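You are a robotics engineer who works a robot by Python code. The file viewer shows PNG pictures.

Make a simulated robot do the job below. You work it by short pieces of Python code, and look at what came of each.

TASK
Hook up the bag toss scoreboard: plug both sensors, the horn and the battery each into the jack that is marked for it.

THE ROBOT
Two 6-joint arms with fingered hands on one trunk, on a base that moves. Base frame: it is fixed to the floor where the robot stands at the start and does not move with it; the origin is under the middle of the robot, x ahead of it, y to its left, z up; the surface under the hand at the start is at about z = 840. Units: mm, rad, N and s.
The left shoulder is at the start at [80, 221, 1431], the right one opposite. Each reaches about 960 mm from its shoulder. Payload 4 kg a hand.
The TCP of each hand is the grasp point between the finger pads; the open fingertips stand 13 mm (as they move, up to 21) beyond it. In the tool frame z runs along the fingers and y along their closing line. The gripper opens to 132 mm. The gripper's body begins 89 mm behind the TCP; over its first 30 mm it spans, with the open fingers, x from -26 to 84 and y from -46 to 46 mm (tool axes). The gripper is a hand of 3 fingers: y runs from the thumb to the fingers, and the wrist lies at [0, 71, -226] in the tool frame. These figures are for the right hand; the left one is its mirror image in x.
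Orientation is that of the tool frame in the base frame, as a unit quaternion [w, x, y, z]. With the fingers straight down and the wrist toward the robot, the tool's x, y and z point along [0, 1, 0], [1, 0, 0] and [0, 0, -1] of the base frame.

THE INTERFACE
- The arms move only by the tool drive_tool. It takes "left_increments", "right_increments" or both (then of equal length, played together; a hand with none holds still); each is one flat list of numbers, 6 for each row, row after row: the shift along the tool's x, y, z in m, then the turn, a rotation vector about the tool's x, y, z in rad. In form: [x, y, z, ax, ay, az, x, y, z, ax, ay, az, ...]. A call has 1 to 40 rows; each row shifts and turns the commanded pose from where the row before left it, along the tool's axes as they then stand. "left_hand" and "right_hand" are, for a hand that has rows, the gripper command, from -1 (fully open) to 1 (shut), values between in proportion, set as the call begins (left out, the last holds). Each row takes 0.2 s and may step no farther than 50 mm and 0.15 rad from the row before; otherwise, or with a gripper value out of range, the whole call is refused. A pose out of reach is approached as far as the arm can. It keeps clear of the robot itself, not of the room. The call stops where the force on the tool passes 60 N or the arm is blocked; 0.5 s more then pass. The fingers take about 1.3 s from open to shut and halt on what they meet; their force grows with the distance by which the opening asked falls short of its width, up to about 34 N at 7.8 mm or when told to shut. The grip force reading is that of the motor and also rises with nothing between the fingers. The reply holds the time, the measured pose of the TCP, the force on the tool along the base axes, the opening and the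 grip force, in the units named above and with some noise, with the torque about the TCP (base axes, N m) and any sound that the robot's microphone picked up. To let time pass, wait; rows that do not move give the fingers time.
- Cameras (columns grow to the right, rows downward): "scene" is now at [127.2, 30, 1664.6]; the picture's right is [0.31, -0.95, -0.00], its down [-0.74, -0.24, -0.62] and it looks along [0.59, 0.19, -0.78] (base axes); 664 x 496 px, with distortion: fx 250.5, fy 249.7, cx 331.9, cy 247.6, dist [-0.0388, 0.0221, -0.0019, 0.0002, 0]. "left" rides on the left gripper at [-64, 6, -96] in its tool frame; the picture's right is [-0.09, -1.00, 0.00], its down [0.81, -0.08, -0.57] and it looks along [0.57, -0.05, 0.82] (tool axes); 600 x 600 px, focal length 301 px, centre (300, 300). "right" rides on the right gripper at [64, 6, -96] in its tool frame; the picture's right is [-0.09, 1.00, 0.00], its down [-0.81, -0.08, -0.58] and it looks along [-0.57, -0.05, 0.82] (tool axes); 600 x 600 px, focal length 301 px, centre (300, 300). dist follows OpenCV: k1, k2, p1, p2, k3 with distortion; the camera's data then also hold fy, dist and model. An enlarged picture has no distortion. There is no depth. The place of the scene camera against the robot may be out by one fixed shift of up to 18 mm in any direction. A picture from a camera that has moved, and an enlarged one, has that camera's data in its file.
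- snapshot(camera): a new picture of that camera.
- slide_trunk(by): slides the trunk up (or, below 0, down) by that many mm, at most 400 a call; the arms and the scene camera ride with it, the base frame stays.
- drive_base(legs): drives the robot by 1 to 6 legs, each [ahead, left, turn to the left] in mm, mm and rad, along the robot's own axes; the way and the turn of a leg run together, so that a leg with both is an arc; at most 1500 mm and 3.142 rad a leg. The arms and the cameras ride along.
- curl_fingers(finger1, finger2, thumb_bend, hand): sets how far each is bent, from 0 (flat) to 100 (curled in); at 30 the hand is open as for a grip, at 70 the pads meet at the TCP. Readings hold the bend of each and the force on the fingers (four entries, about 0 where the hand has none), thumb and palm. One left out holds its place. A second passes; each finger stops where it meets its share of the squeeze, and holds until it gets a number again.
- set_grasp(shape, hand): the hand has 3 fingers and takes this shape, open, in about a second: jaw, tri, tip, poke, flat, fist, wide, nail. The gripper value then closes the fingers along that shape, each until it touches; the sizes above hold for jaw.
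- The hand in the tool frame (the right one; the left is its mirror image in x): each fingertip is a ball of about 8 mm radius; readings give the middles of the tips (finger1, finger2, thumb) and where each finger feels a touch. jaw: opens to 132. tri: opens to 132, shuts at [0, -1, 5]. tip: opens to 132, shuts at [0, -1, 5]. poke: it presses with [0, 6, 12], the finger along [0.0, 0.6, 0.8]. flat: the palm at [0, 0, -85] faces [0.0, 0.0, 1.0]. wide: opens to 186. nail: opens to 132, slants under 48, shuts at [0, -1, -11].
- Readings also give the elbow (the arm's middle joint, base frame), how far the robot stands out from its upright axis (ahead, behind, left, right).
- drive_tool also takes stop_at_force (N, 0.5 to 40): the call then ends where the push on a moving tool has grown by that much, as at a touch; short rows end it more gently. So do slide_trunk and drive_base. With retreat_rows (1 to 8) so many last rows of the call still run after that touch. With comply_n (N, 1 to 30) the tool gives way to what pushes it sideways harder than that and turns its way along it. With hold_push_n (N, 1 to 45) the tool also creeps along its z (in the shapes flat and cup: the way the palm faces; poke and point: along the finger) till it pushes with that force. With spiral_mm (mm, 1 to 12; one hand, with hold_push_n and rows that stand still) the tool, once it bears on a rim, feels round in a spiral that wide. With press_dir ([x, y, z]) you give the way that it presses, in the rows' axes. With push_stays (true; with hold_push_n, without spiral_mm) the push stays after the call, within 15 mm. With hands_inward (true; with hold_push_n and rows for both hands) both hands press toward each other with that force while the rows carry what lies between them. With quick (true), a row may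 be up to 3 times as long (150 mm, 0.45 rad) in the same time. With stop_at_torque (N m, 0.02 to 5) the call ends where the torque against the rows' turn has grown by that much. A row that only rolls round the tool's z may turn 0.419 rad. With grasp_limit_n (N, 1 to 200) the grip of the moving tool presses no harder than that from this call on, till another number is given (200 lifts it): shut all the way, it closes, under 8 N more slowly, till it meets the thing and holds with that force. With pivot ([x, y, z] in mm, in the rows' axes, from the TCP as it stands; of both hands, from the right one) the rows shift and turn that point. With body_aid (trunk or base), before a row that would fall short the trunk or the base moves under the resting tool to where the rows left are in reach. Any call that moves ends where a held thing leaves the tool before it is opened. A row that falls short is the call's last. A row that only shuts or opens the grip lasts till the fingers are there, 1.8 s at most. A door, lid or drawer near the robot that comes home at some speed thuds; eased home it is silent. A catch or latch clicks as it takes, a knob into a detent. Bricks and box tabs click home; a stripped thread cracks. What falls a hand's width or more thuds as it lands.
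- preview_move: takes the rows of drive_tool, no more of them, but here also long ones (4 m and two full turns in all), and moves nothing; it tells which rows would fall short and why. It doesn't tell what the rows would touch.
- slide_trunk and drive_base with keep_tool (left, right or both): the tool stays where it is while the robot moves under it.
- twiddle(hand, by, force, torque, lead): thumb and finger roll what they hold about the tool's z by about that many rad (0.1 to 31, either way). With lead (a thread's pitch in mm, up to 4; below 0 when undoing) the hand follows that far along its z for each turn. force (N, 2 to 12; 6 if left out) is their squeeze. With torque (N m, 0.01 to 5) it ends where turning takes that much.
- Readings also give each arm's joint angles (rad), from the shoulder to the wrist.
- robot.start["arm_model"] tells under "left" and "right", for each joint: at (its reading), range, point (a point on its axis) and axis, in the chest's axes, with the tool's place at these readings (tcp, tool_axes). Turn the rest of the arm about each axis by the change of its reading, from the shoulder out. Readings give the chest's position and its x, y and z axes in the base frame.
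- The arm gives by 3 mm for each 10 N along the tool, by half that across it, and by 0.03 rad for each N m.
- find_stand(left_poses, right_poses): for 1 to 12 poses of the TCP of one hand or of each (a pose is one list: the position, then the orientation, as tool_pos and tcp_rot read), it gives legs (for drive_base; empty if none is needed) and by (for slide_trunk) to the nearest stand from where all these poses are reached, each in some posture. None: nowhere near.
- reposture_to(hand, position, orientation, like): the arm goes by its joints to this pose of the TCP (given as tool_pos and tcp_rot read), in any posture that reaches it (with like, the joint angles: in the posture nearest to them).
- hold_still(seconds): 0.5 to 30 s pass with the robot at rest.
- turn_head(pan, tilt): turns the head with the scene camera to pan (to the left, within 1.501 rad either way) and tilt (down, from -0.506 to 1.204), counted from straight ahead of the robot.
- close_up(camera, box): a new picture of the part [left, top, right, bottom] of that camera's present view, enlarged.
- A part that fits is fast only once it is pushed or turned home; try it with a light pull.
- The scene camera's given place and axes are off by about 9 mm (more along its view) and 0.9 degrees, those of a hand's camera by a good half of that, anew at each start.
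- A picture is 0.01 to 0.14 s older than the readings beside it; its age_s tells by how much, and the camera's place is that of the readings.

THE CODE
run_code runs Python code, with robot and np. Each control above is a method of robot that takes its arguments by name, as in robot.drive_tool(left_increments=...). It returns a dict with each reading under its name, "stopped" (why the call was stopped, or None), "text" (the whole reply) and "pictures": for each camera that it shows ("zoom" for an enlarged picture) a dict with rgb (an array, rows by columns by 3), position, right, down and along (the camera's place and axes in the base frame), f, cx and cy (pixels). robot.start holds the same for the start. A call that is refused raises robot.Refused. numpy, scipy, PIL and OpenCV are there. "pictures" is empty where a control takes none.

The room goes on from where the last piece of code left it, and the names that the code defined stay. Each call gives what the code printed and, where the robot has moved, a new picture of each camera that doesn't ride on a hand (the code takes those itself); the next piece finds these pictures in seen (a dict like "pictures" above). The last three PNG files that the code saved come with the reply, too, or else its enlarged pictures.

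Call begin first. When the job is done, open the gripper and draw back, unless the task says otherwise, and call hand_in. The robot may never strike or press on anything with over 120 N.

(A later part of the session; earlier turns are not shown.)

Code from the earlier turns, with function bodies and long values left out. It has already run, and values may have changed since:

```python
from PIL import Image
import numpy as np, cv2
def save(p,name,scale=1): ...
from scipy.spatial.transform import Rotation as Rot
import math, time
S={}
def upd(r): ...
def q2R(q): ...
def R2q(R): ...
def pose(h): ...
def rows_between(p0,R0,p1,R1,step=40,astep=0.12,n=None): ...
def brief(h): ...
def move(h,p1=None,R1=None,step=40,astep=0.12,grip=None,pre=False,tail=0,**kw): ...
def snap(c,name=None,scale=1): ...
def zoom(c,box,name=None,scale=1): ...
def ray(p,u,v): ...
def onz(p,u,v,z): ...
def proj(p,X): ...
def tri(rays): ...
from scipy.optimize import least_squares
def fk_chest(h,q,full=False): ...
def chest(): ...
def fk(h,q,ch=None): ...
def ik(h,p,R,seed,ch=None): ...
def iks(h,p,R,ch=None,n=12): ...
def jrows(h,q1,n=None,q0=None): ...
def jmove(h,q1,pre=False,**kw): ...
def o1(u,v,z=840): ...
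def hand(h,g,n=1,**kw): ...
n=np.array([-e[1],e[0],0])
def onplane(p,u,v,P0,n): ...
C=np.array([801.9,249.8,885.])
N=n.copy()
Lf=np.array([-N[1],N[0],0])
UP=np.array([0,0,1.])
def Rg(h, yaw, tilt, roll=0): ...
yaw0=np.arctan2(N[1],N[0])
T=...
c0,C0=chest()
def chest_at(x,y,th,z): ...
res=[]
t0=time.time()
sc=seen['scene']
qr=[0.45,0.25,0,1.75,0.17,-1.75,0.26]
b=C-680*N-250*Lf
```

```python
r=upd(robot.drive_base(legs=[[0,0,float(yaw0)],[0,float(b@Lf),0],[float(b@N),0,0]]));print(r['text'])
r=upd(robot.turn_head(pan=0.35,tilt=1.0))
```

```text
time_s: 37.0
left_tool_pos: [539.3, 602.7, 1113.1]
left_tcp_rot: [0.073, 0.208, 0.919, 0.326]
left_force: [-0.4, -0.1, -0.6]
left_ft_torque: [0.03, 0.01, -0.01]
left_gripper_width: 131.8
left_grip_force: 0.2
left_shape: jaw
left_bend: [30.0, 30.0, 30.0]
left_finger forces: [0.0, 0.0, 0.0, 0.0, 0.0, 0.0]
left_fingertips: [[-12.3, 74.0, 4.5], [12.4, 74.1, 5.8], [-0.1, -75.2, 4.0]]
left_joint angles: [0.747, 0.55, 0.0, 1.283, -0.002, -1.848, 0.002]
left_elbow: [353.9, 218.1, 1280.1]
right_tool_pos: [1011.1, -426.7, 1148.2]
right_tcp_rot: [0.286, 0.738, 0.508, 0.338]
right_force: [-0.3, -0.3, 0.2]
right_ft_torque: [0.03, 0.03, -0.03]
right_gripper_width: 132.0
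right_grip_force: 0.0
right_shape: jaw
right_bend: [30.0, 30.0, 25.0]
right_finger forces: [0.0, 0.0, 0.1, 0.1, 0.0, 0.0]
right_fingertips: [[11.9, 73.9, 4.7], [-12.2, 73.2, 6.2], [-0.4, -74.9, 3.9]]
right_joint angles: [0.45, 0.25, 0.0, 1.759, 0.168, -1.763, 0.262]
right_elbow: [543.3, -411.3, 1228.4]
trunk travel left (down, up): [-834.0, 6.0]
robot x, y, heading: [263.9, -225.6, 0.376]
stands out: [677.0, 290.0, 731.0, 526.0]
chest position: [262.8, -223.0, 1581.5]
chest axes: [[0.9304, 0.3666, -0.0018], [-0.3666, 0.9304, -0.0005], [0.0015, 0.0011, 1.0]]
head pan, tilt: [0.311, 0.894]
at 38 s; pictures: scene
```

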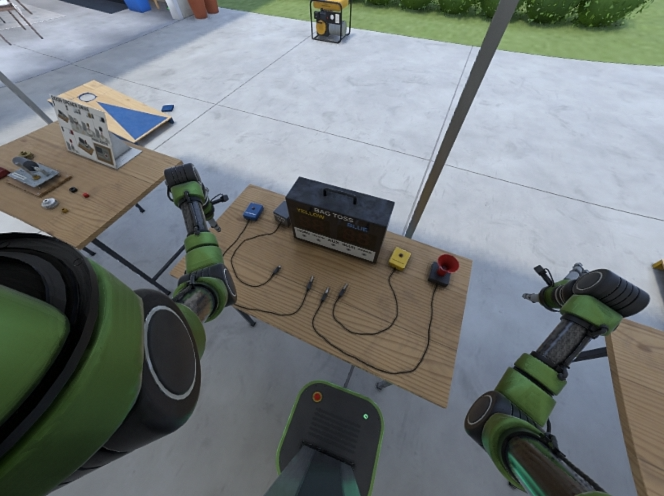

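```python
def dsz(p): p=np.array(p,float); return np.array([-(p-C)@N,(p-C)@Lf,p[2]])
def P(d,s,z): p=C-d*N+s*Lf; p[2]=z; return p
TILT=np.radians(11)
r=upd(robot.slide_trunk(by=-70))
pv=P(230,0,1000)
q,e,m=ik('left',pv,Rg('left',yaw0,TILT),[0,.4,0,1.1,-.7,-1.6,-1.1]);print(q,e,m)
rows,PP=jrows('left',q)
for p_,R_ in PP: print(dsz(p_),R_[:,2])
jmove('left',q,pre=True)
```

```text
[-0.139 -0.111  0.     2.048 -0.736 -1.785 -1.593] 3.71925701135942e-15 0.22245783007080933
[ 122.45   422.945 1044.998] [ 0.272  0.571 -0.775]
[ 109.851  395.331 1039.727] [ 0.317  0.553 -0.771]
[  99.475  367.043 1034.609] [ 0.359  0.529 -0.769]
[  91.393  338.317 1029.649] [ 0.396  0.5   -0.77 ]
[  85.646  309.4   1024.859] [ 0.429  0.466 -0.774]
[  82.252  280.537 1020.256] [ 0.455  0.429 -0.78 ]
[  81.197  251.979 1015.868] [ 0.476  0.389 -0.789]
[  82.442  223.969 1011.726] [ 0.49   0.347 -0.8  ]
[  85.919  196.744 1007.871] [ 0.496  0.305 -0.813]
[  91.532  170.532 1004.347] [ 0.496  0.263 -0.827]
[  99.163  145.544 1001.205] [ 0.489  0.223 -0.844]
[108.67  121.972 998.5  ] [ 0.474  0.185 -0.861]
[119.892  99.992 996.29 ] [ 0.454  0.151 -0.878]
[132.648  79.753 994.638] [ 0.427  0.121 -0.896]
[146.746  61.38  993.606] [ 0.394  0.096 -0.914]
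[161.979  44.972 993.26 ] [ 0.357  0.077 -0.931]
[178.138  30.601 993.664] [ 0.316  0.064 -0.946]
[195.004  18.309 994.881] [ 0.272  0.059 -0.96 ]
[212.363   8.113 996.974] [ 0.226  0.06  -0.972]
[ 230.   -0. 1000.] [ 0.178  0.068 -0.982]
n 19 end [ 587.071  167.651 1000.   ] minz 993.2600568852058
every row is in reach
left fingertips at the last pose, as now bent (base frame): [[607.0, 97.0, 991.0], [629.0, 105.0, 995.0], [565.0, 240.0, 994.0]]
at 40 s; pictures: scene
```

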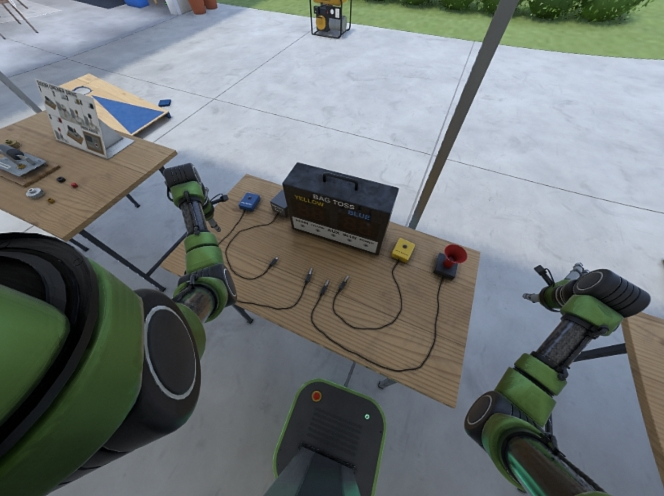

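```python
q1,e,m=ik('left',P(240,380,1000),Rg('left',yaw0,TILT),[.6,.4,0,1.1,-.7,-1.6,-1.1]);print(q1,e,m)
rows,PP=jrows('left',q1)
print([dsz(p_).round().tolist() for p_,R_ in PP])
hand('left',0.4,1)
jmove('left',q1)
move('left',P(230,0,980),Rg('left',yaw0,TILT))
print(S['left_joint angles'])
A1=snap('left','a.png',1.6)
```

```text
[ 0.808  0.237  0.     1.637 -0.36  -1.247 -2.315] 1.032153768994098e-10 0.6864782366868205
[[122.0, 423.0, 1045.0], [118.0, 421.0, 1045.0], [115.0, 418.0, 1045.0], [113.0, 415.0, 1044.0], [112.0, 411.0, 1044.0], [112.0, 406.0, 1042.0], [113.0, 401.0, 1041.0], [116.0, 396.0, 1039.0], [119.0, 391.0, 1037.0], [124.0, 387.0, 1034.0], [130.0, 382.0, 1031.0], [137.0, 378.0, 1027.0], [145.0, 375.0, 1024.0], [154.0, 372.0, 1020.0], [165.0, 370.0, 1016.0], [176.0, 369.0, 1012.0], [187.0, 369.0, 1009.0], [200.0, 371.0, 1006.0], [213.0, 373.0, 1003.0], [226.0, 376.0, 1001.0], [240.0, 380.0, 1000.0]]
left w 38.3 g 0.0 bend [58.0, 58.0, 59.0] tips [[-12.1, 28.1, 5.0], [11.9, 27.8, 5.4], [0.2, -27.9, 3.7]] ff [0.0, 0.1, 0.0, 0.1, 0.0, 0.0] F [0.2, 0.0, 0.4] None
left t 46.4 pos [445.7 521.1 999.2] x [0.917 0.353 0.184] y [ 0.359 -0.933  0.002] z [ 0.172  0.064 -0.983] F [0.1, -0.2, -0.8] T [-0.02, 0.04, -0.03] w 38.8 g 0.0 stop None
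[0.805, 0.239, 0.0, 1.635, -0.365, -1.253, -2.311]
left t 49.2 pos [584.9 165.  979. ] x [0.917 0.347 0.195] y [ 0.354 -0.935 -0.003] z [ 0.181  0.072 -0.981] F [0.7, -0.4, -0.7] T [0.01, -0.01, 0.02] w 38.8 g 0.0 stop None
[-0.15, -0.14, 0.0, 2.014, -0.731, -1.738, -1.541]
at 49 s; pictures: scene, a.png
```

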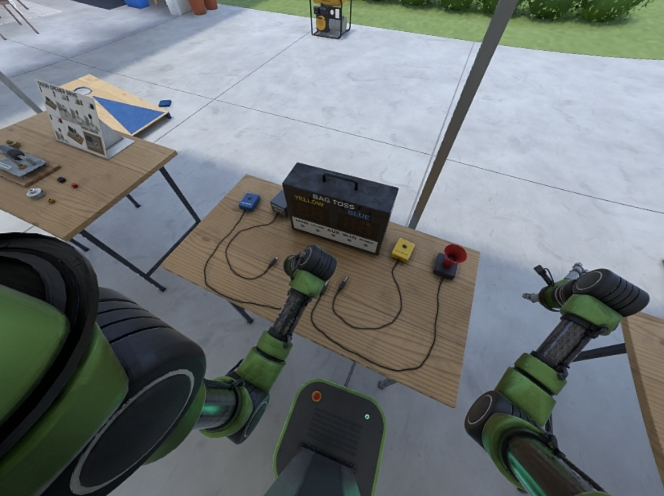

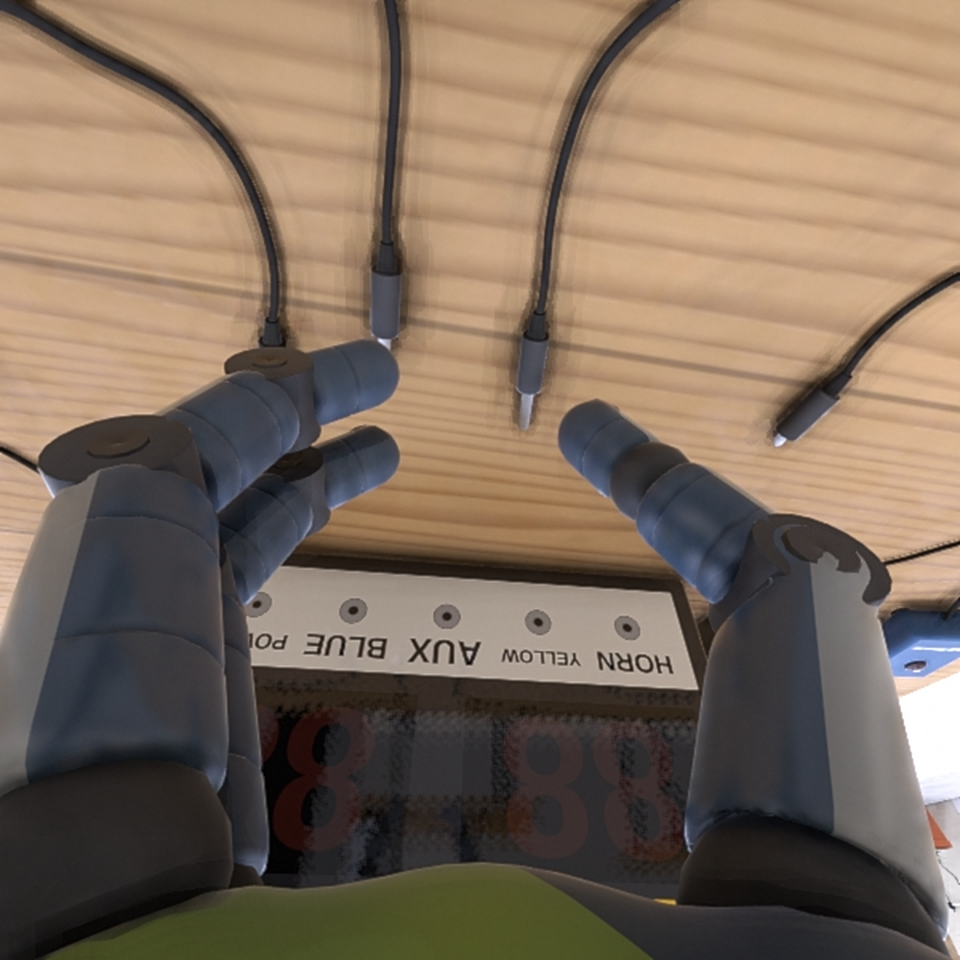

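```python
V=[]
def view(name=None,h='left'):
    r=upd(robot.hold_still(seconds=0.5))
    p=snap(h,name); p['tp'],p['tR']=pose(h); p['tips']=np.array(S[h+'_fingertips']); V.append(p); return p
hand('left',-1,1)
view()
for (d,s_,z_,dy,ti,ro) in [(170,-90,930,0,11,0),(100,-90,900,0,11,0),(100,0,900,0,11,0),(100,100,900,0,11,0),(190,140,930,-.35,11,0),(150,0,940,-.35,20,.3),(160,0,940,.25,20,-.25)]:
    move('left',P(d,s_,z_),Rg('left',yaw0+dy,np.radians(ti),ro)); view()
move('left',P(200,0,950),Rg('left',yaw0,TILT))
Image.fromarray(np.vstack([np.hstack([v['rgb'] for v in V[i:i+2]]) for i in (0,2)])).save('a.png')
Image.fromarray(np.vstack([np.hstack([v['rgb'] for v in V[i:i+2]]) for i in (4,6)])).save('b.png')
for v in V: print(v['tR'].T@(v['position']-v['tp']),v['tR'].T@v['along'])
```

```text
left w 130.4 g 0.0 bend [30.0, 30.0, 31.0] tips [[-12.7, 73.4, 4.7], [12.3, 73.9, 4.6], [-0.1, -75.7, 3.7]] ff [0.0, 0.1, 0.0, 0.1, 0.0, 0.1] F [0.5, -0.2, 0.5] None
left t 52.6 pos [675.3 106.6 930.7] x [0.917 0.351 0.188] y [ 0.357 -0.934  0.002] z [ 0.176  0.065 -0.982] F [-0.3, 1.5, 0.3] T [0.0, 0.02, -0.03] w 130.5 g 0.1 stop None
left t 54.1 pos [739.5 130.7 899.3] x [0.914 0.356 0.193] y [ 0.364 -0.931 -0.004] z [ 0.179  0.074 -0.981] F [0.2, 0.1, 0.7] T [-0.01, 0.0, 0.03] w 130.5 g 0.1 stop None
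left t 55.8 pos [709.2 211.7 900.2] x [0.918 0.348 0.19 ] y [ 0.354 -0.935  0.002] z [ 0.178  0.065 -0.982] F [-0.4, 0.3, -0.4] T [-0.01, -0.02, -0.03] w 130.5 g 0.2 stop None
left t 57.4 pos [673.5 308.8 899.4] x [0.918 0.348 0.19 ] y [ 0.354 -0.935  0.002] z [ 0.178  0.065 -0.982] F [0.0, 0.0, 0.7] T [0.0, -0.02, -0.03] w 130.5 g 0.0 stop None
left t 59.1 pos [577.4 311.9 930.6] x [0.981 0.016 0.195] y [ 0.016 -1.    -0.   ] z [ 0.195  0.004 -0.981] F [0.5, 0.7, -0.7] T [-0.04, 0.01, -0.03] w 130.5 g 0.1 stop None
left t 61.0 pos [663.6 197.3 940.3] x [0.938 0.109 0.328] y [ 0.008 -0.956  0.295] z [ 0.345 -0.274 -0.898] F [0.9, 0.2, 0.7] T [0.01, 0.03, -0.01] w 130.5 g 0.1 stop None
left t 63.4 pos [650.1 193.  939.7] x [0.813 0.479 0.329] y [ 0.564 -0.789 -0.243] z [ 0.143  0.383 -0.912] F [0.9, -0.3, -0.3] T [0.03, 0.0, -0.02] w 130.5 g 0.1 stop None
left t 65.2 pos [615.8 177.9 949.4] x [0.917 0.349 0.193] y [ 0.356 -0.934 -0.005] z [ 0.179  0.073 -0.981] F [-1.0, -0.6, -0.6] T [0.01, 0.01, 0.01] w 130.5 g 0.0 stop None
[-62.789   5.467 -94.188] [ 0.571 -0.053  0.819]
[-63.977   6.996 -95.61 ] [ 0.573 -0.052  0.818]
[-65.987   7.341 -96.602] [ 0.572 -0.05   0.819]
[-65.044   5.348 -95.103] [ 0.574 -0.051  0.817]
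[-63.451   4.864 -96.73 ] [ 0.574 -0.051  0.817]
[-62.856   5.128 -96.295] [ 0.576 -0.053  0.816]
[-64.235   4.479 -95.906] [ 0.574 -0.055  0.817]
[-64.92    6.246 -95.352] [ 0.574 -0.052  0.817]
at 65 s; pictures: scene, a.png, b.png
```

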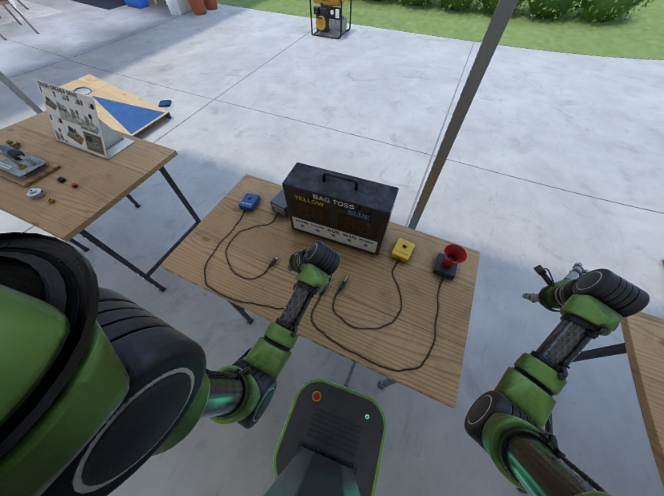

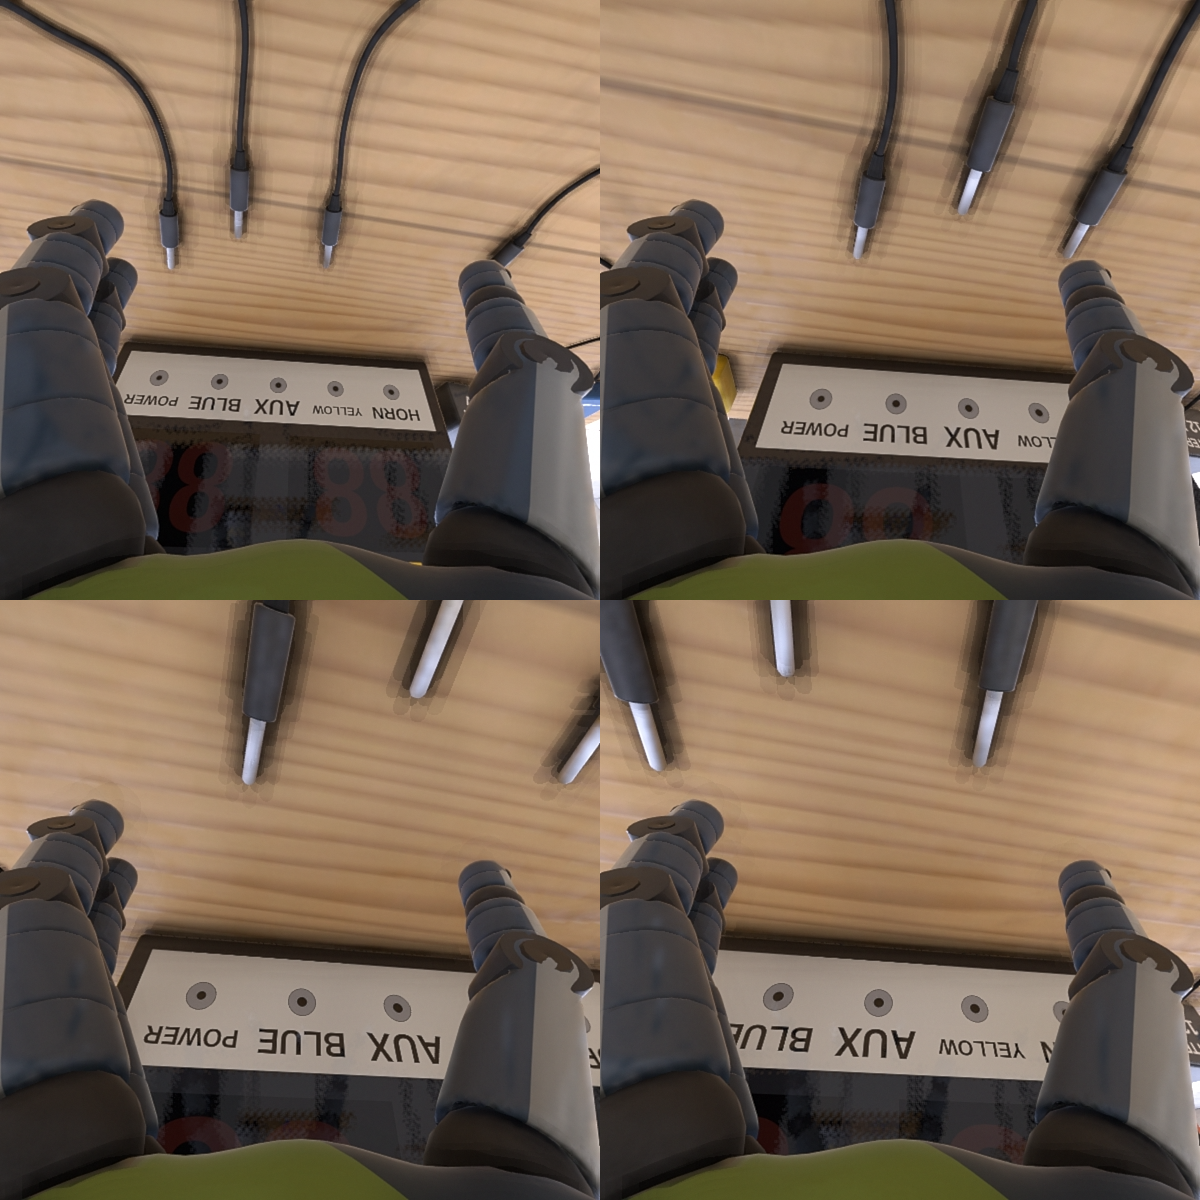

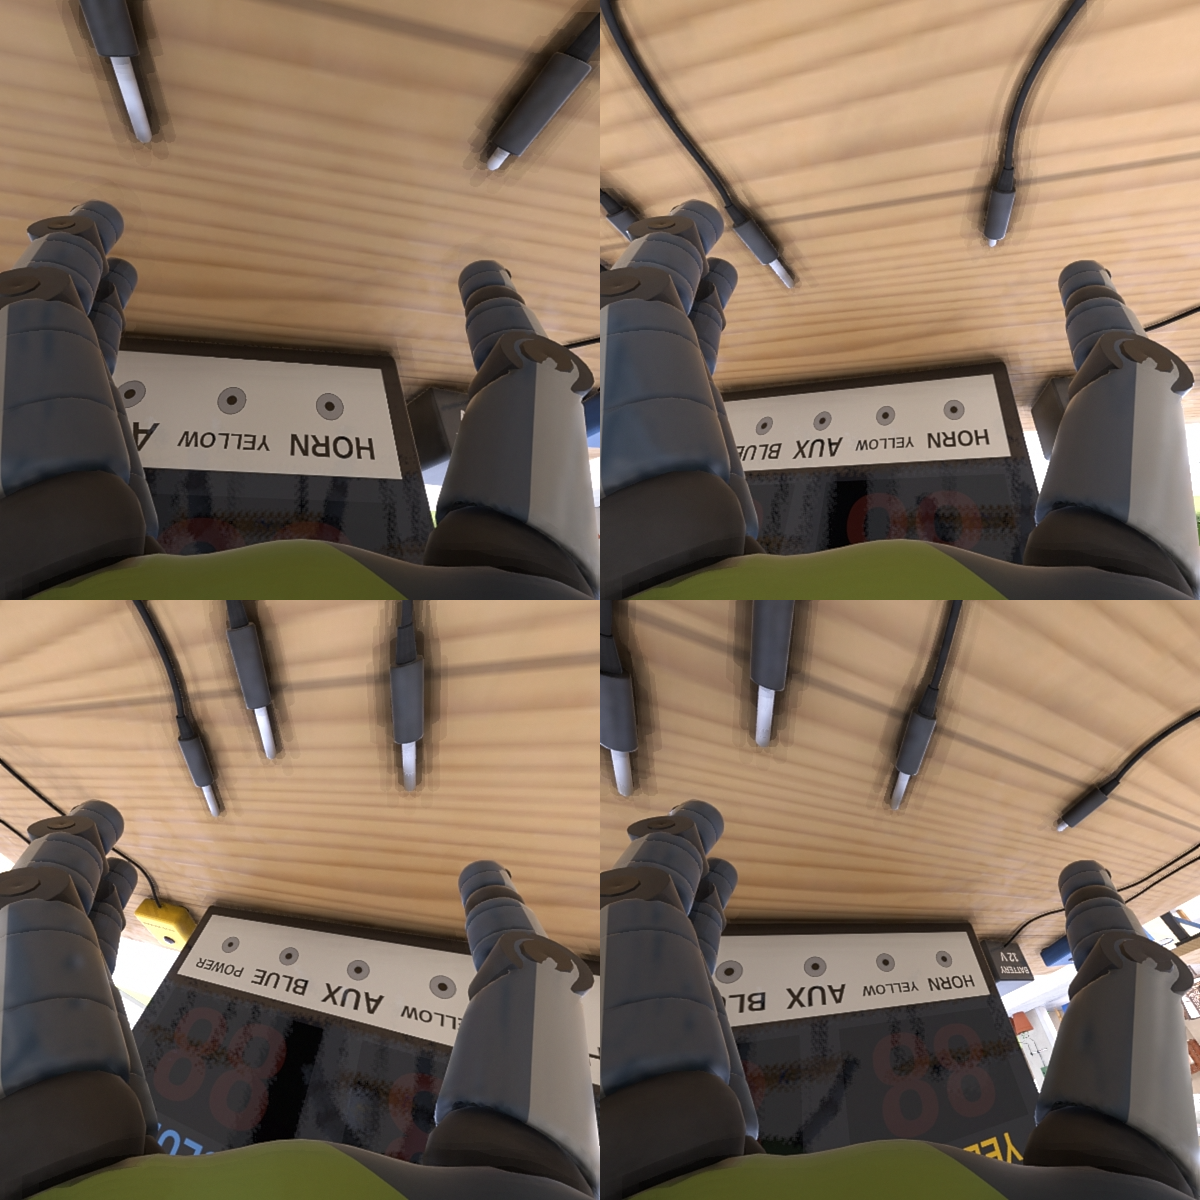

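```python
def cent(p,u,v,r=6):
    g=np.asarray(p['rgb']).astype(float).mean(2)
    for it in range(3):
        u0,v0=int(round(u)),int(round(v))
        w=g[v0-r:v0+r+1,u0-r:u0+r+1];yy,xx=np.mgrid[-r:r+1,-r:r+1]
        m=(xx**2+yy**2<=r*r)
        lo=w[m].min();hi=np.percentile(w[m],75)
        a=np.clip((0.8*hi+0.2*lo-w)/(0.6*(hi-lo)),0,1)*m
        u,v=u0+(a*xx).sum()/a.sum(),v0+(a*yy).sum()/a.sum()
    return u+.5,v+.5
obs={0:dict(P=(159,377),B=(220,381),A=(278,385),Y=(336,388),H=(391,392),ty=(171,268),th=(238,236),tb=(328,267)),
1:dict(P=(220,399),B=(296,403),A=(368,408),Y=(439,412),ty=(259,259),th=(362,213),tb=(469,258)),
2:dict(P=(201,395),B=(302,401),A=(397,407),ty=(248,183),th=(416,97),tb=(564,183)),
3:dict(B=(178,396),A=(278,402),Y=(374,408),ty=(60,170),th=(186,77),tb=(380,167)),
4:dict(Y=(232,400),H=(329,406),tb=(146,142),tp=(491,169)),
5:dict(B=(164,425),A=(222,420),Y=(285,415),H=(354,409),tb=(192,287),tp=(392,246)),
6:dict(P=(230,344),B=(289,356),A=(358,370),Y=(442,386),ty=(217,215),th=(272,158),tb=(409,190)),
7:dict(B=(130,371),A=(215,366),Y=(285,362),H=(344,358),ty=(26,195),th=(163,146),tb=(297,209),tp=(459,230))}
OB=[]
for i,o in obs.items():
    for k,uv in o.items():
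        if k in 'PBAYH': uv=cent(V[i],*uv,r=7 if i in(2,3,4) else 5)
        OB.append((i,k,np.array(uv,float)))
keys=['P','B','A','Y','H','ty','th','tb','tp']
X0=np.array([tri([ray(V[i],*uv) for i,k2,uv in OB if k2==k])[0] for k in keys])
for k,x in zip(keys,X0): print(k,x,dsz(x))
def camR(p): return np.c_[p['right'],p['down'],p['along']]
def corr(p,c):
    R=camR(p);q=dict(p);q['position']=p['position']+R@c[:3];R2=R@Rot.from_rotvec(c[3:6]).as_matrix()
    q['right'],q['down'],q['along']=R2.T;return q
def fun(x):
    c=x[:6];X=x[6:33].reshape(-1,3);E=x[33:].reshape(-1,6);out=[]
    cs=[corr(corr(v,c),E[i]) for i,v in enumerate(V[:8])]
    for i,k,uv in OB: out+=list((proj(cs[i],X[keys.index(k)])-uv)/(0.4 if k in 'PBAYH' else 1.5))
    out+=list(c[:3]/4)+list(c[3:]/.008)+list((E/np.array([.7,.7,.7,.002,.002,.002])).ravel())
    return np.array(out)
sol=least_squares(fun,np.r_[np.zeros(6),X0.ravel(),np.zeros(48)])
cov=np.linalg.inv(sol.jac.T@sol.jac)
print('c',sol.x[:6],np.sqrt(np.diag(cov))[:6],'cost',sol.cost,len(sol.fun)-len(sol.x))
XX=sol.x[6:33].reshape(-1,3)
for k,x in zip(keys,XX): print(k,x,dsz(x))
print(sol.x[33:].reshape(-1,6))
print(np.sqrt(np.diag(cov))[6:12])
```

```text
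P [876.518 120.106 883.307] [ -23.374 -147.79   883.307]
B [852.23  186.797 883.78 ] [-24.507 -76.824 883.78 ]
A [827.851 253.193 883.682] [-25.452  -6.1   883.682]
Y [804.875 320.029 883.223] [-27.862  64.534 883.223]
H [780.835 386.668 882.932] [-29.21  135.364 882.932]
ty [737.505 100.093 840.895] [ 113.619 -116.832  840.895]
th [674.769 146.649 840.497] [155.588 -50.939 840.497]
tb [669.885 232.976 841.197] [129.316  31.438 841.197]
tp [613.123 378.159 838.933] [130.479 187.318 838.933]
c [-0.967  1.299  1.129 -0.007 -0.001  0.005] [1.632 2.917 1.478 0.003 0.004 0.004] cost 13.758307413583303 77
P [876.823 119.836 886.652] [ -23.561 -148.151  886.652]
B [852.775 185.924 886.833] [-24.705 -77.834 886.833]
A [829.272 252.093 886.747] [-26.386  -7.635 886.747]
Y [806.117 318.431 886.502] [-28.452  62.597 886.502]
H [783.09  385.02  886.153] [-30.728 133.019 886.153]
ty [739.593 100.628 842.746] [ 111.477 -117.078  842.746]
th [677.337 147.394 842.614] [152.923 -51.161 842.614]
tb [672.771 233.003 843.058] [126.611  30.432 843.058]
tp [616.025 376.806 841.962] [128.252 185.018 841.962]
[[ 0.23   0.214 -0.615 -0.001  0.001 -0.   ]
 [ 0.29  -0.228 -0.422 -0.     0.001 -0.001]
 [ 0.305  0.886  1.02  -0.001  0.     0.001]
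 [ 0.29  -0.166 -0.186  0.     0.     0.   ]
 [-0.839 -0.203  0.374  0.001 -0.001  0.   ]
 [-0.095 -0.54   0.032  0.001 -0.     0.   ]
 [-0.092 -0.236  0.057  0.001 -0.001 -0.   ]
 [-0.12   0.313 -0.226 -0.001  0.     0.   ]]
[2.549 1.925 2.709 2.186 1.889 2.533]
at 65 s; pictures: none, as the robot has not moved
```

```python
CC=sol.x[:6].copy()
J={k:XX[keys.index(k)] for k in 'PBAYH'}
A_=np.array([J[k] for k in 'PBAYH']);C=A_.mean(0);dl=np.polyfit(np.arange(5),A_,1)[0];dl[2]=0;print(np.linalg.norm(dl))
Lf=dl/np.linalg.norm(dl);N=np.array([Lf[1],-Lf[0],0]);yaw0=np.arctan2(N[1],N[0]);print(C,np.degrees(yaw0))
cams=[corr(corr(v,CC),sol.x[33:].reshape(-1,6)[i]) for i,v in enumerate(V[:8])]
# yellow plug from views 0,1,2,6: cable end of strain relief, etc.
for nm,o in dict(y_relief={0:(170,201),1:(280,153),6:(182,117)},h_relief={0:(240,152),1:(412,71)},b_relief={0:(335,196),1:(527,147),5:(129,200),7:(332,90)},p_relief={5:(406,171),7:(516,181)}).items():
    X,e=tri([ray(cams[i],*uv) for i,uv in o.items()]);print(nm,X,dsz(X),e)
hand('left',0.45,1)
move('left',P(185,-113,900),Rg('left',yaw0-0.1,TILT))
v=view()
from PIL import ImageDraw
def overlay(p,pts,name,box=None,scale=2):
    im=Image.fromarray(np.asarray(p['rgb']).astype(np.uint8));im=im.resize((im.width*scale,im.height*scale),Image.LANCZOS);d=ImageDraw.Draw(im)
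    for X,r,col in pts:
        u=proj(p,X)*scale;rr=max(1.5,r*p['f']/((X-p['position'])@p['along'])*scale)
        d.ellipse([u[0]-rr,u[1]-rr,u[0]+rr,u[1]+rr],outline=col)
    if box: im=im.crop([b*scale for b in box])
    im.save(name)
zv=zoom('left',[200,140,400,340]);zc=corr(zv,CC)
print({k:v_ for k,v_ in zv.items() if k!='rgb'})
overlay(zc,[(v['tp']+v['tR']@t,8,'red') for t in v['tips']]+[(XX[5],0,'lime')],'a.png')
```

```text
70.30049550085992
[829.616 252.261 886.577] 19.452844206567928
y_relief [667.826  87.966 842.001] [ 207.27  -101.036  842.001] [1.2912664580069342, 1.271895974964212, 0.030453819094352602]
h_relief [607.908 126.894 843.247] [250.802 -44.375 843.247] [0.5596933266368037, 0.5596933266367927]
b_relief [606.476 203.834 840.064] [226.53   28.65  840.064] [2.1209710400102537, 0.5689742076039993, 3.32748124951275, 1.0655950295902674]
p_relief [565.387 368.258 840.946] [210.515 197.372 840.946] [0.2429997985830938, 0.24299979858330775]
left w 35.7 g 0.0 bend [59.0, 59.0, 59.0] tips [[-12.0, 26.2, 4.8], [12.6, 26.1, 4.8], [0.5, -27.5, 3.7]] ff [0.1, 0.1, 0.0, 0.1, 0.1, 0.1] F [-0.5, -0.3, 0.0] None
left t 69.0 pos [691.7  85.4 899.6] x [0.954 0.232 0.192] y [ 0.235 -0.972  0.005] z [ 0.188  0.04  -0.981] F [-0.4, 0.3, -0.5] T [0.01, 0.02, -0.04] w 36.5 g 0.1 stop None
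{'position': array([613.9,  61.3, 982. ]), 'right': array([-0.325,  0.946, -0.022]), 'down': array([0.651, 0.24 , 0.72 ]), 'along': array([ 0.686,  0.22 , -0.693]), 'f': 903.2, 'cx': 300.0, 'cy': 480.0, 'age_s': 0.021}
at 69 s; pictures: scene, a.png
```

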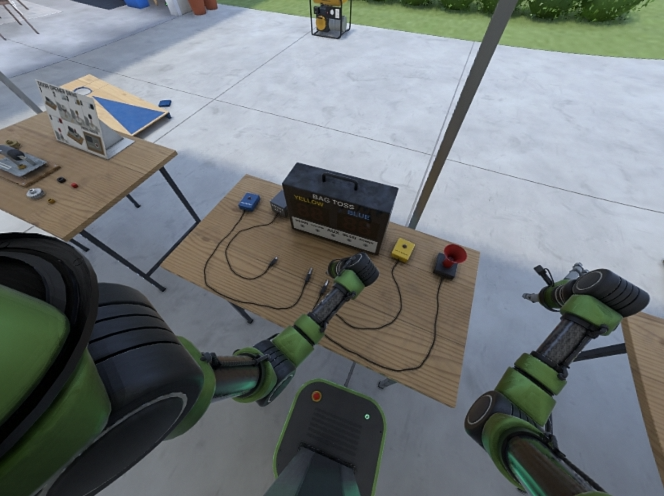

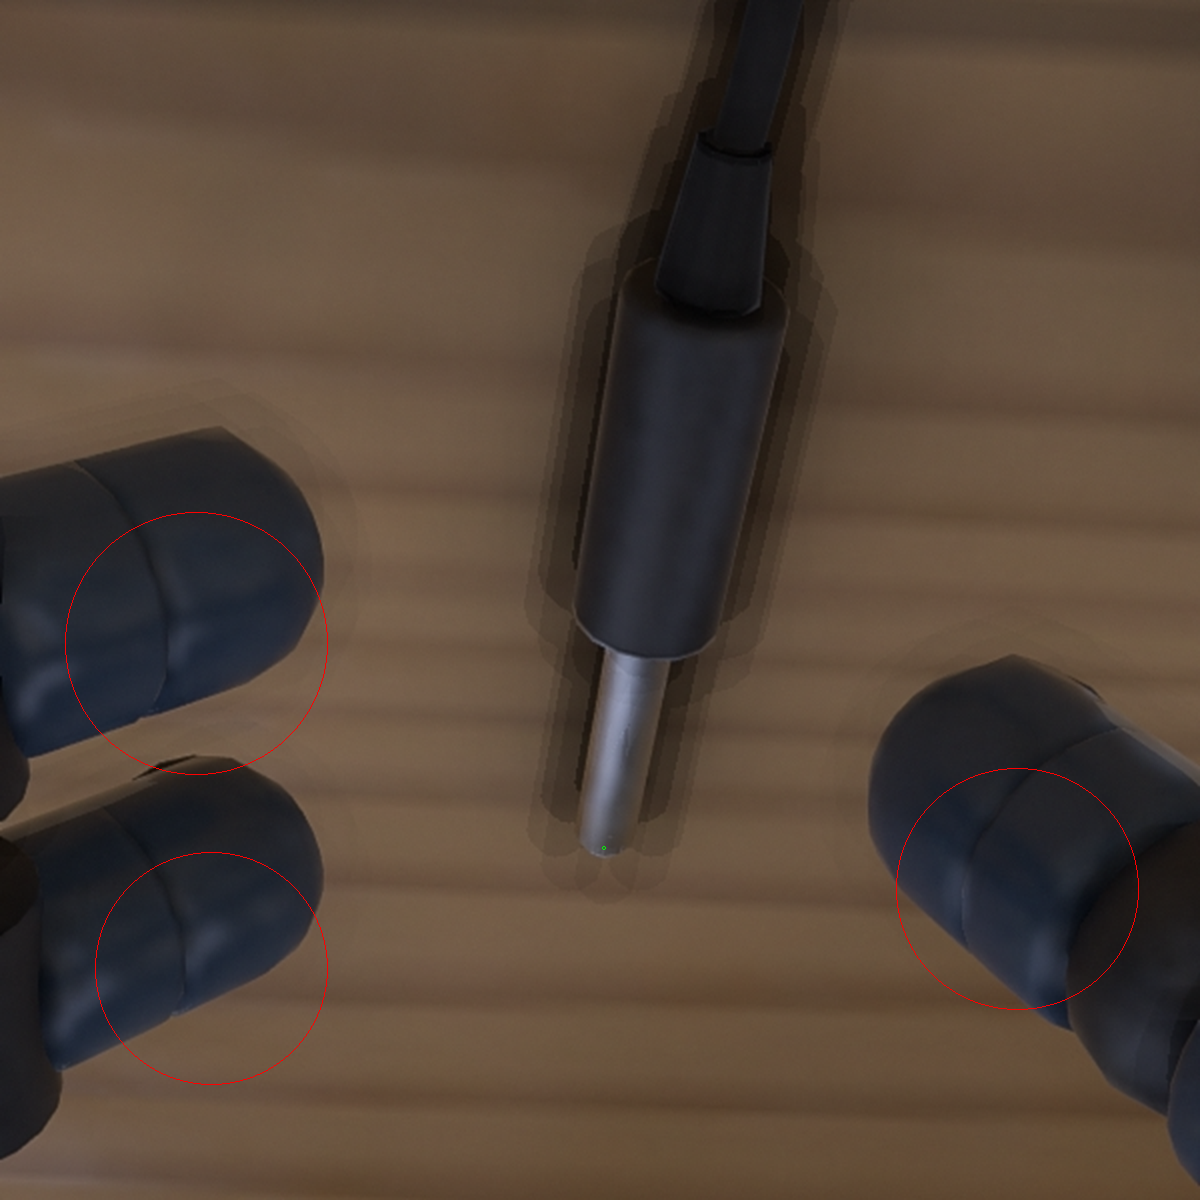

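```python
zv['tp'],zv['tR']=v['tp'],v['tR']
cam_t=np.mean([x['tR'].T@(x['position']-x['tp']) for x in V],0);camR_t=Rot.from_matrix([x['tR'].T@camR(x) for x in V]).mean().as_matrix();print(cam_t,camR_t)
def toolcam(p,c):
    q=dict(p);q['position']=cam_t.copy();q['right'],q['down'],q['along']=camR_t.T;return corr(q,c)
TO=[(zv,[-12.3,26.2,4.9],(195/2,565/2),3),(zv,[12.3,26.2,4.9],(205/2,875/2),3),(zv,[0,-27.3,3.8],(990/2,790/2),3),
(V[0],[-12.3,73.5,4.9],(98,225),2),(V[0],[0,-75.2,3.8],(484,286),2)]
def fun2(x):
    out=list(fun(x))
    for p,t,uv,sg in TO: out+=list((proj(toolcam(p,x[:6]),t)-uv)/sg)
    return np.array(out)
sol2=least_squares(fun2,sol.x);print(sol2.x[:6],sol2.cost,sol2.fun[-10:])
CC=sol2.x[:6].copy();XX=sol2.x[6:33].reshape(-1,3)
J={k:XX[keys.index(k)] for k in 'PBAYH'}
A_=np.array([J[k] for k in 'PBAYH']);C=A_.mean(0);dl=np.polyfit(np.arange(5),A_,1)[0];dl[2]=0;print(np.linalg.norm(dl))
Lf=dl/np.linalg.norm(dl);N=np.array([Lf[1],-Lf[0],0]);yaw0=np.arctan2(N[1],N[0]);print(C,np.degrees(yaw0))
for k,x in zip(keys,XX): print(k,x,dsz(x))
zc=corr(zv,CC);za=XX[5][2]
pts={k:onz(zc,u/2,w/2,za) for k,(u,w) in dict(tip=(603,853),fl=(573,600),fr=(722,615),rl=(620,285),rr=(789,305),rel=(737,130)).items()}
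for k,x in pts.items(): print(k,x,dsz(x))
print('dia',np.linalg.norm(pts['fl']-pts['fr']),np.linalg.norm(pts['rl']-pts['rr']),'len',np.linalg.norm((pts['fl']+pts['fr']-pts['rl']-pts['rr'])/2),'pin',np.linalg.norm((pts['fl']+pts['fr'])/2-pts['tip']))
```

```text
[-64.168   5.715 -95.821] [[-0.093  0.814  0.573]
 [-0.996 -0.076 -0.053]
 [ 0.001 -0.576  0.818]]
[ 0.249  6.932 -0.928 -0.008 -0.     0.006] 28.1740552022018 [-1.127 -1.526 -0.172  2.037  1.649  1.764  0.968 -1.507 -1.119 -1.93 ]
70.2833507984903
[831.162 254.493 892.239] 19.62962603012236
P [878.61  122.125 892.005] [  -0.223 -140.615  892.005]
B [854.613 188.276 892.248] [  0.156 -70.247 892.248]
A [830.946 254.464 892.331] [  0.212   0.046 892.331]
Y [807.554 320.683 892.3  ] [ -0.     70.275 892.3  ]
H [784.085 386.915 892.312] [ -0.145 140.541 892.312]
ty [741.353 102.875 847.842] [ 135.523 -112.636  847.842]
th [678.949 149.781 847.807] [178.543 -47.493 847.807]
tb [674.342 235.445 848.623] [154.105  34.741 848.623]
tp [617.488 378.622 848.483] [159.556 188.697 848.483]
tip [742.628 103.109 847.842] [ 134.244 -112.844  847.842]
fl [713.061  90.101 847.842] [ 166.463 -115.164  847.842]
fr [710.024 103.779 847.842] [ 164.728 -101.26   847.842]
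rl [682.753  84.188 847.842] [ 196.995 -110.552  847.842]
rr [679.836  97.713 847.842] [195.2   -96.832 847.842]
rel [668.281  88.532 847.842] [ 209.167 -101.598  847.842]
dia 14.011692613347178 13.836518680530485 len 30.835230182815188 pin 31.691665110497894
at 69 s; pictures: none, as the robot has not moved
```

```python
Rc_r=np.array([[-0.093,0.996,0.001],[-0.814,-0.076,-0.576],[-0.573,-0.053,0.818]]).T
Rc_r=Rot.from_matrix(Rc_r).as_matrix();pc_r=np.array([64,6,-96.])
def look_r(cp,tg,roll):
    a=(tg-cp)/np.linalg.norm(tg-cp);rt=np.cross(a,UP);rt/=np.linalg.norm(rt);dn=np.cross(a,rt)
    Rc=np.c_[rt,dn,a]@Rot.from_rotvec([0,0,roll]).as_matrix()
    R=Rc@Rc_r.T;return cp-R@pc_r,R
cp=P(130,-400,960);tg=P(50,0,890)
for ro in np.radians([0,45,90,135,180,225,270,315]):
    p_,R_=look_r(cp,tg,ro)
    s=iks('right',p_,R_,n=6)
    print(np.degrees(ro),dsz(p_),'wrist',dsz(p_+R_@[0,71,-226]),[(np.round(q,2).tolist(),round(m,2)) for q,m in s])
print(S['right_joint angles'],dsz(pose('right')[0]))
```

```text
0.0 [ 107.59  -287.924  943.129] wrist [  78.928 -504.74   852.101] []
45.0 [ 105.741 -288.429  942.352] wrist [ 184.288 -486.117  838.108] []
90.0 [ 105.024 -288.902  940.47 ] wrist [ 266.125 -458.436  902.76 ] [([-0.03, 0.19, 0.0, 0.68, 2.45, -1.46, 0.39], 0.42), ([-0.03, 0.19, 0.0, 0.68, -0.69, 1.46, -2.75], 0.25)]
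135.0 [ 105.861 -289.064  938.585] wrist [ 276.499 -437.912 1008.186] [([-0.09, -0.05, 0.0, 1.35, 2.19, -0.54, 1.32], 0.67), ([-0.09, -0.05, 0.0, 1.35, -0.95, 0.54, -1.82], 1.1)]
180.0 [ 107.759 -288.822  937.802] wrist [ 209.333 -436.567 1092.627] [([-0.07, 0.07, 0.0, 1.47, -2.48, 0.64, 0.17], 0.38), ([-0.07, 0.07, 0.0, 1.47, 0.66, -0.64, -2.98], 0.03)]
225.0 [ 109.608 -288.316  938.578] wrist [ 103.973 -455.19  1106.621] [([-0.01, 0.38, 0.0, 1.1, 0.53, -1.19, -2.43], 0.57), ([-0.01, 0.38, 0.0, 1.1, -2.61, 1.19, 0.71], 0.25)]
270.0 [ 110.325 -287.844  940.46 ] wrist [  22.137 -482.872 1041.968] []
315.0 [ 109.488 -287.681  942.345] wrist [  11.763 -503.396  936.543] []
[0.449, 0.251, 0.0, 1.756, 0.168, -1.761, 0.264] [  58.664 -705.167 1075.4  ]
at 69 s; pictures: none, as the robot has not moved
```

```python
cp=P(140,-420,975);tg=P(50,0,890)
pR,RR=look_r(cp,tg,np.radians(150))
pw=pR+[0,0,130]-60*Lf-40*N
for pp in (pw,pR):
    s=iks('right',pp,RR,n=8);print(dsz(pp),[(np.round(q,2).tolist(),round(m,2)) for q,m in s])
for q,m in iks('right',pw,RR,n=8):
    rows,PP=jrows('right',q);print(q,[dsz(p_).round().tolist() for p_,R_ in PP[::2]])
```

```text
[ 155.029 -369.938 1080.285] [([0.14, -0.2, 0.0, 2.03, 1.01, -0.73, 2.74], 0.26), ([0.14, -0.2, 0.0, 2.03, -2.13, 0.73, -0.4], 0.54)]
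[ 115.029 -309.938  950.285] [([-0.05, -0.08, 0.0, 1.54, 1.46, -0.42, 2.2], 0.81), ([-0.05, -0.08, 0.0, 1.54, -1.68, 0.42, -0.95], 1.03)]
[ 0.139 -0.199  0.     2.029  1.009 -0.726  2.738] [[63.0, -705.0, 1078.0], [61.0, -692.0, 1074.0], [63.0, -677.0, 1070.0], [67.0, -660.0, 1064.0], [72.0, -641.0, 1056.0], [79.0, -618.0, 1049.0], [87.0, -592.0, 1041.0], [96.0, -563.0, 1035.0], [106.0, -532.0, 1032.0], [115.0, -498.0, 1032.0], [125.0, -464.0, 1036.0], [135.0, -430.0, 1046.0], [145.0, -398.0, 1060.0], [155.0, -370.0, 1080.0]]
[ 0.139 -0.199  0.     2.029 -2.132  0.727 -0.404] [[63.0, -705.0, 1078.0], [53.0, -729.0, 1094.0], [46.0, -748.0, 1117.0], [41.0, -757.0, 1147.0], [37.0, -757.0, 1179.0], [34.0, -744.0, 1212.0], [31.0, -721.0, 1242.0], [29.0, -687.0, 1267.0], [29.0, -645.0, 1282.0], [31.0, -598.0, 1287.0], [37.0, -548.0, 1281.0], [46.0, -498.0, 1262.0], [61.0, -454.0, 1233.0], [80.0, -417.0, 1195.0], [106.0, -389.0, 1151.0], [137.0, -373.0, 1104.0]]
at 69 s; pictures: none, as the robot has not moved
```

```python
qw=[0.139,-0.199,0,2.029,-2.132,0.727,-0.404]
try:
    r=upd(robot.reposture_to(hand='right',position=[float(x) for x in pw],orientation=R2q(RR),like=qw));brief('right');print(S['right_joint angles'])
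    move('right',pR,RR,pre=True)
except robot.Refused as e: print(e)
```

```text
right t 74.0 pos [ 807.8 -146.3 1081.4] x [ 0.573 -0.621 -0.534] y [-0.796 -0.269 -0.542] z [ 0.193  0.736 -0.649] F [1.0, -0.1, -0.8] T [0.0, 0.02, -0.01] w 132.0 g 0.1 stop None
[0.143, -0.208, 0.0, 2.042, -2.131, 0.73, -0.401]
every row is in reach
right fingertips at the last pose, as now bent (base frame): [[778.0, -99.0, 899.0], [764.0, -84.0, 912.0], [889.0, -53.0, 987.0]]
at 74 s; pictures: scene
```

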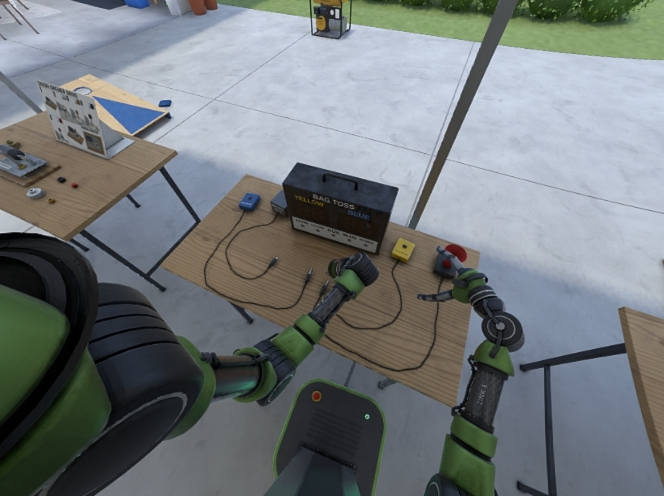

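```python
move('right',pR,RR,step=30,tail=1)
front=(pts['fl']+pts['fr'])/2;ax=pts['tip']-pts['rel'];ax[2]=0;ax/=np.linalg.norm(ax);yawp=np.arctan2(ax[1],ax[0]);print(np.degrees(yawp))
ROLL=0.09
def tcp_for(G,R):
    # G: where the middle between the tips (tool [0,-0.5,4.4]) is to be
    return G-R@np.array([0,-0.5,4.4])
Rp=Rg('left',yawp,TILT,ROLL)
for t in ([-12.3,15,4.9],[12.3,15,4.9],[0,-16,3.8]): print((Rp@t))
G=front-22*ax;print(G)
hand('left',0.62,1)
move('left',tcp_for(G+[0,0,22],Rp),Rp,tail=2)
v=view();zv=zoom('left',[200,170,400,370]);zc=corr(zv,CC)
overlay(zc,[(v['tp']+v['tR']@t,8,'red') for t in v['tips']]+[(pts['tip'],0,'lime'),(front,7,'lime'),(pts['rel'],0,'lime')],'a.png')
B1=snap('right','b.png',1.5)
```

```text
right t 75.7 pos [830.1 -74.3 951. ] x [ 0.573 -0.62  -0.536] y [-0.797 -0.269 -0.541] z [ 0.192  0.737 -0.648] F [0.0, 0.1, 0.4] T [0.04, 0.01, 0.02] w 132.0 g 0.0 stop None
11.093608694445448
[ -7.933 -17.435  -5.78 ]
[ 15.683 -12.374  -1.105]
[-2.29  15.448 -5.153]
[689.953  92.707 847.842]
left w 25.2 g 0.0 bend [63.0, 63.0, 62.0] tips [[-12.2, 19.6, 5.6], [11.7, 20.0, 4.3], [-0.2, -20.4, 4.0]] ff [0.0, 0.0, 0.0, 0.0, 0.0, 0.0] F [0.0, -0.6, 0.3] None
left t 77.3 pos [688.9  92.1 875.1] x [0.96  0.209 0.187] y [ 0.195 -0.977  0.087] z [ 0.201 -0.047 -0.978] F [-0.5, 0.6, 0.4] T [-0.01, -0.03, -0.01] w 25.5 g 0.0 stop None
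at 78 s; pictures: scene, a.png, b.png
```

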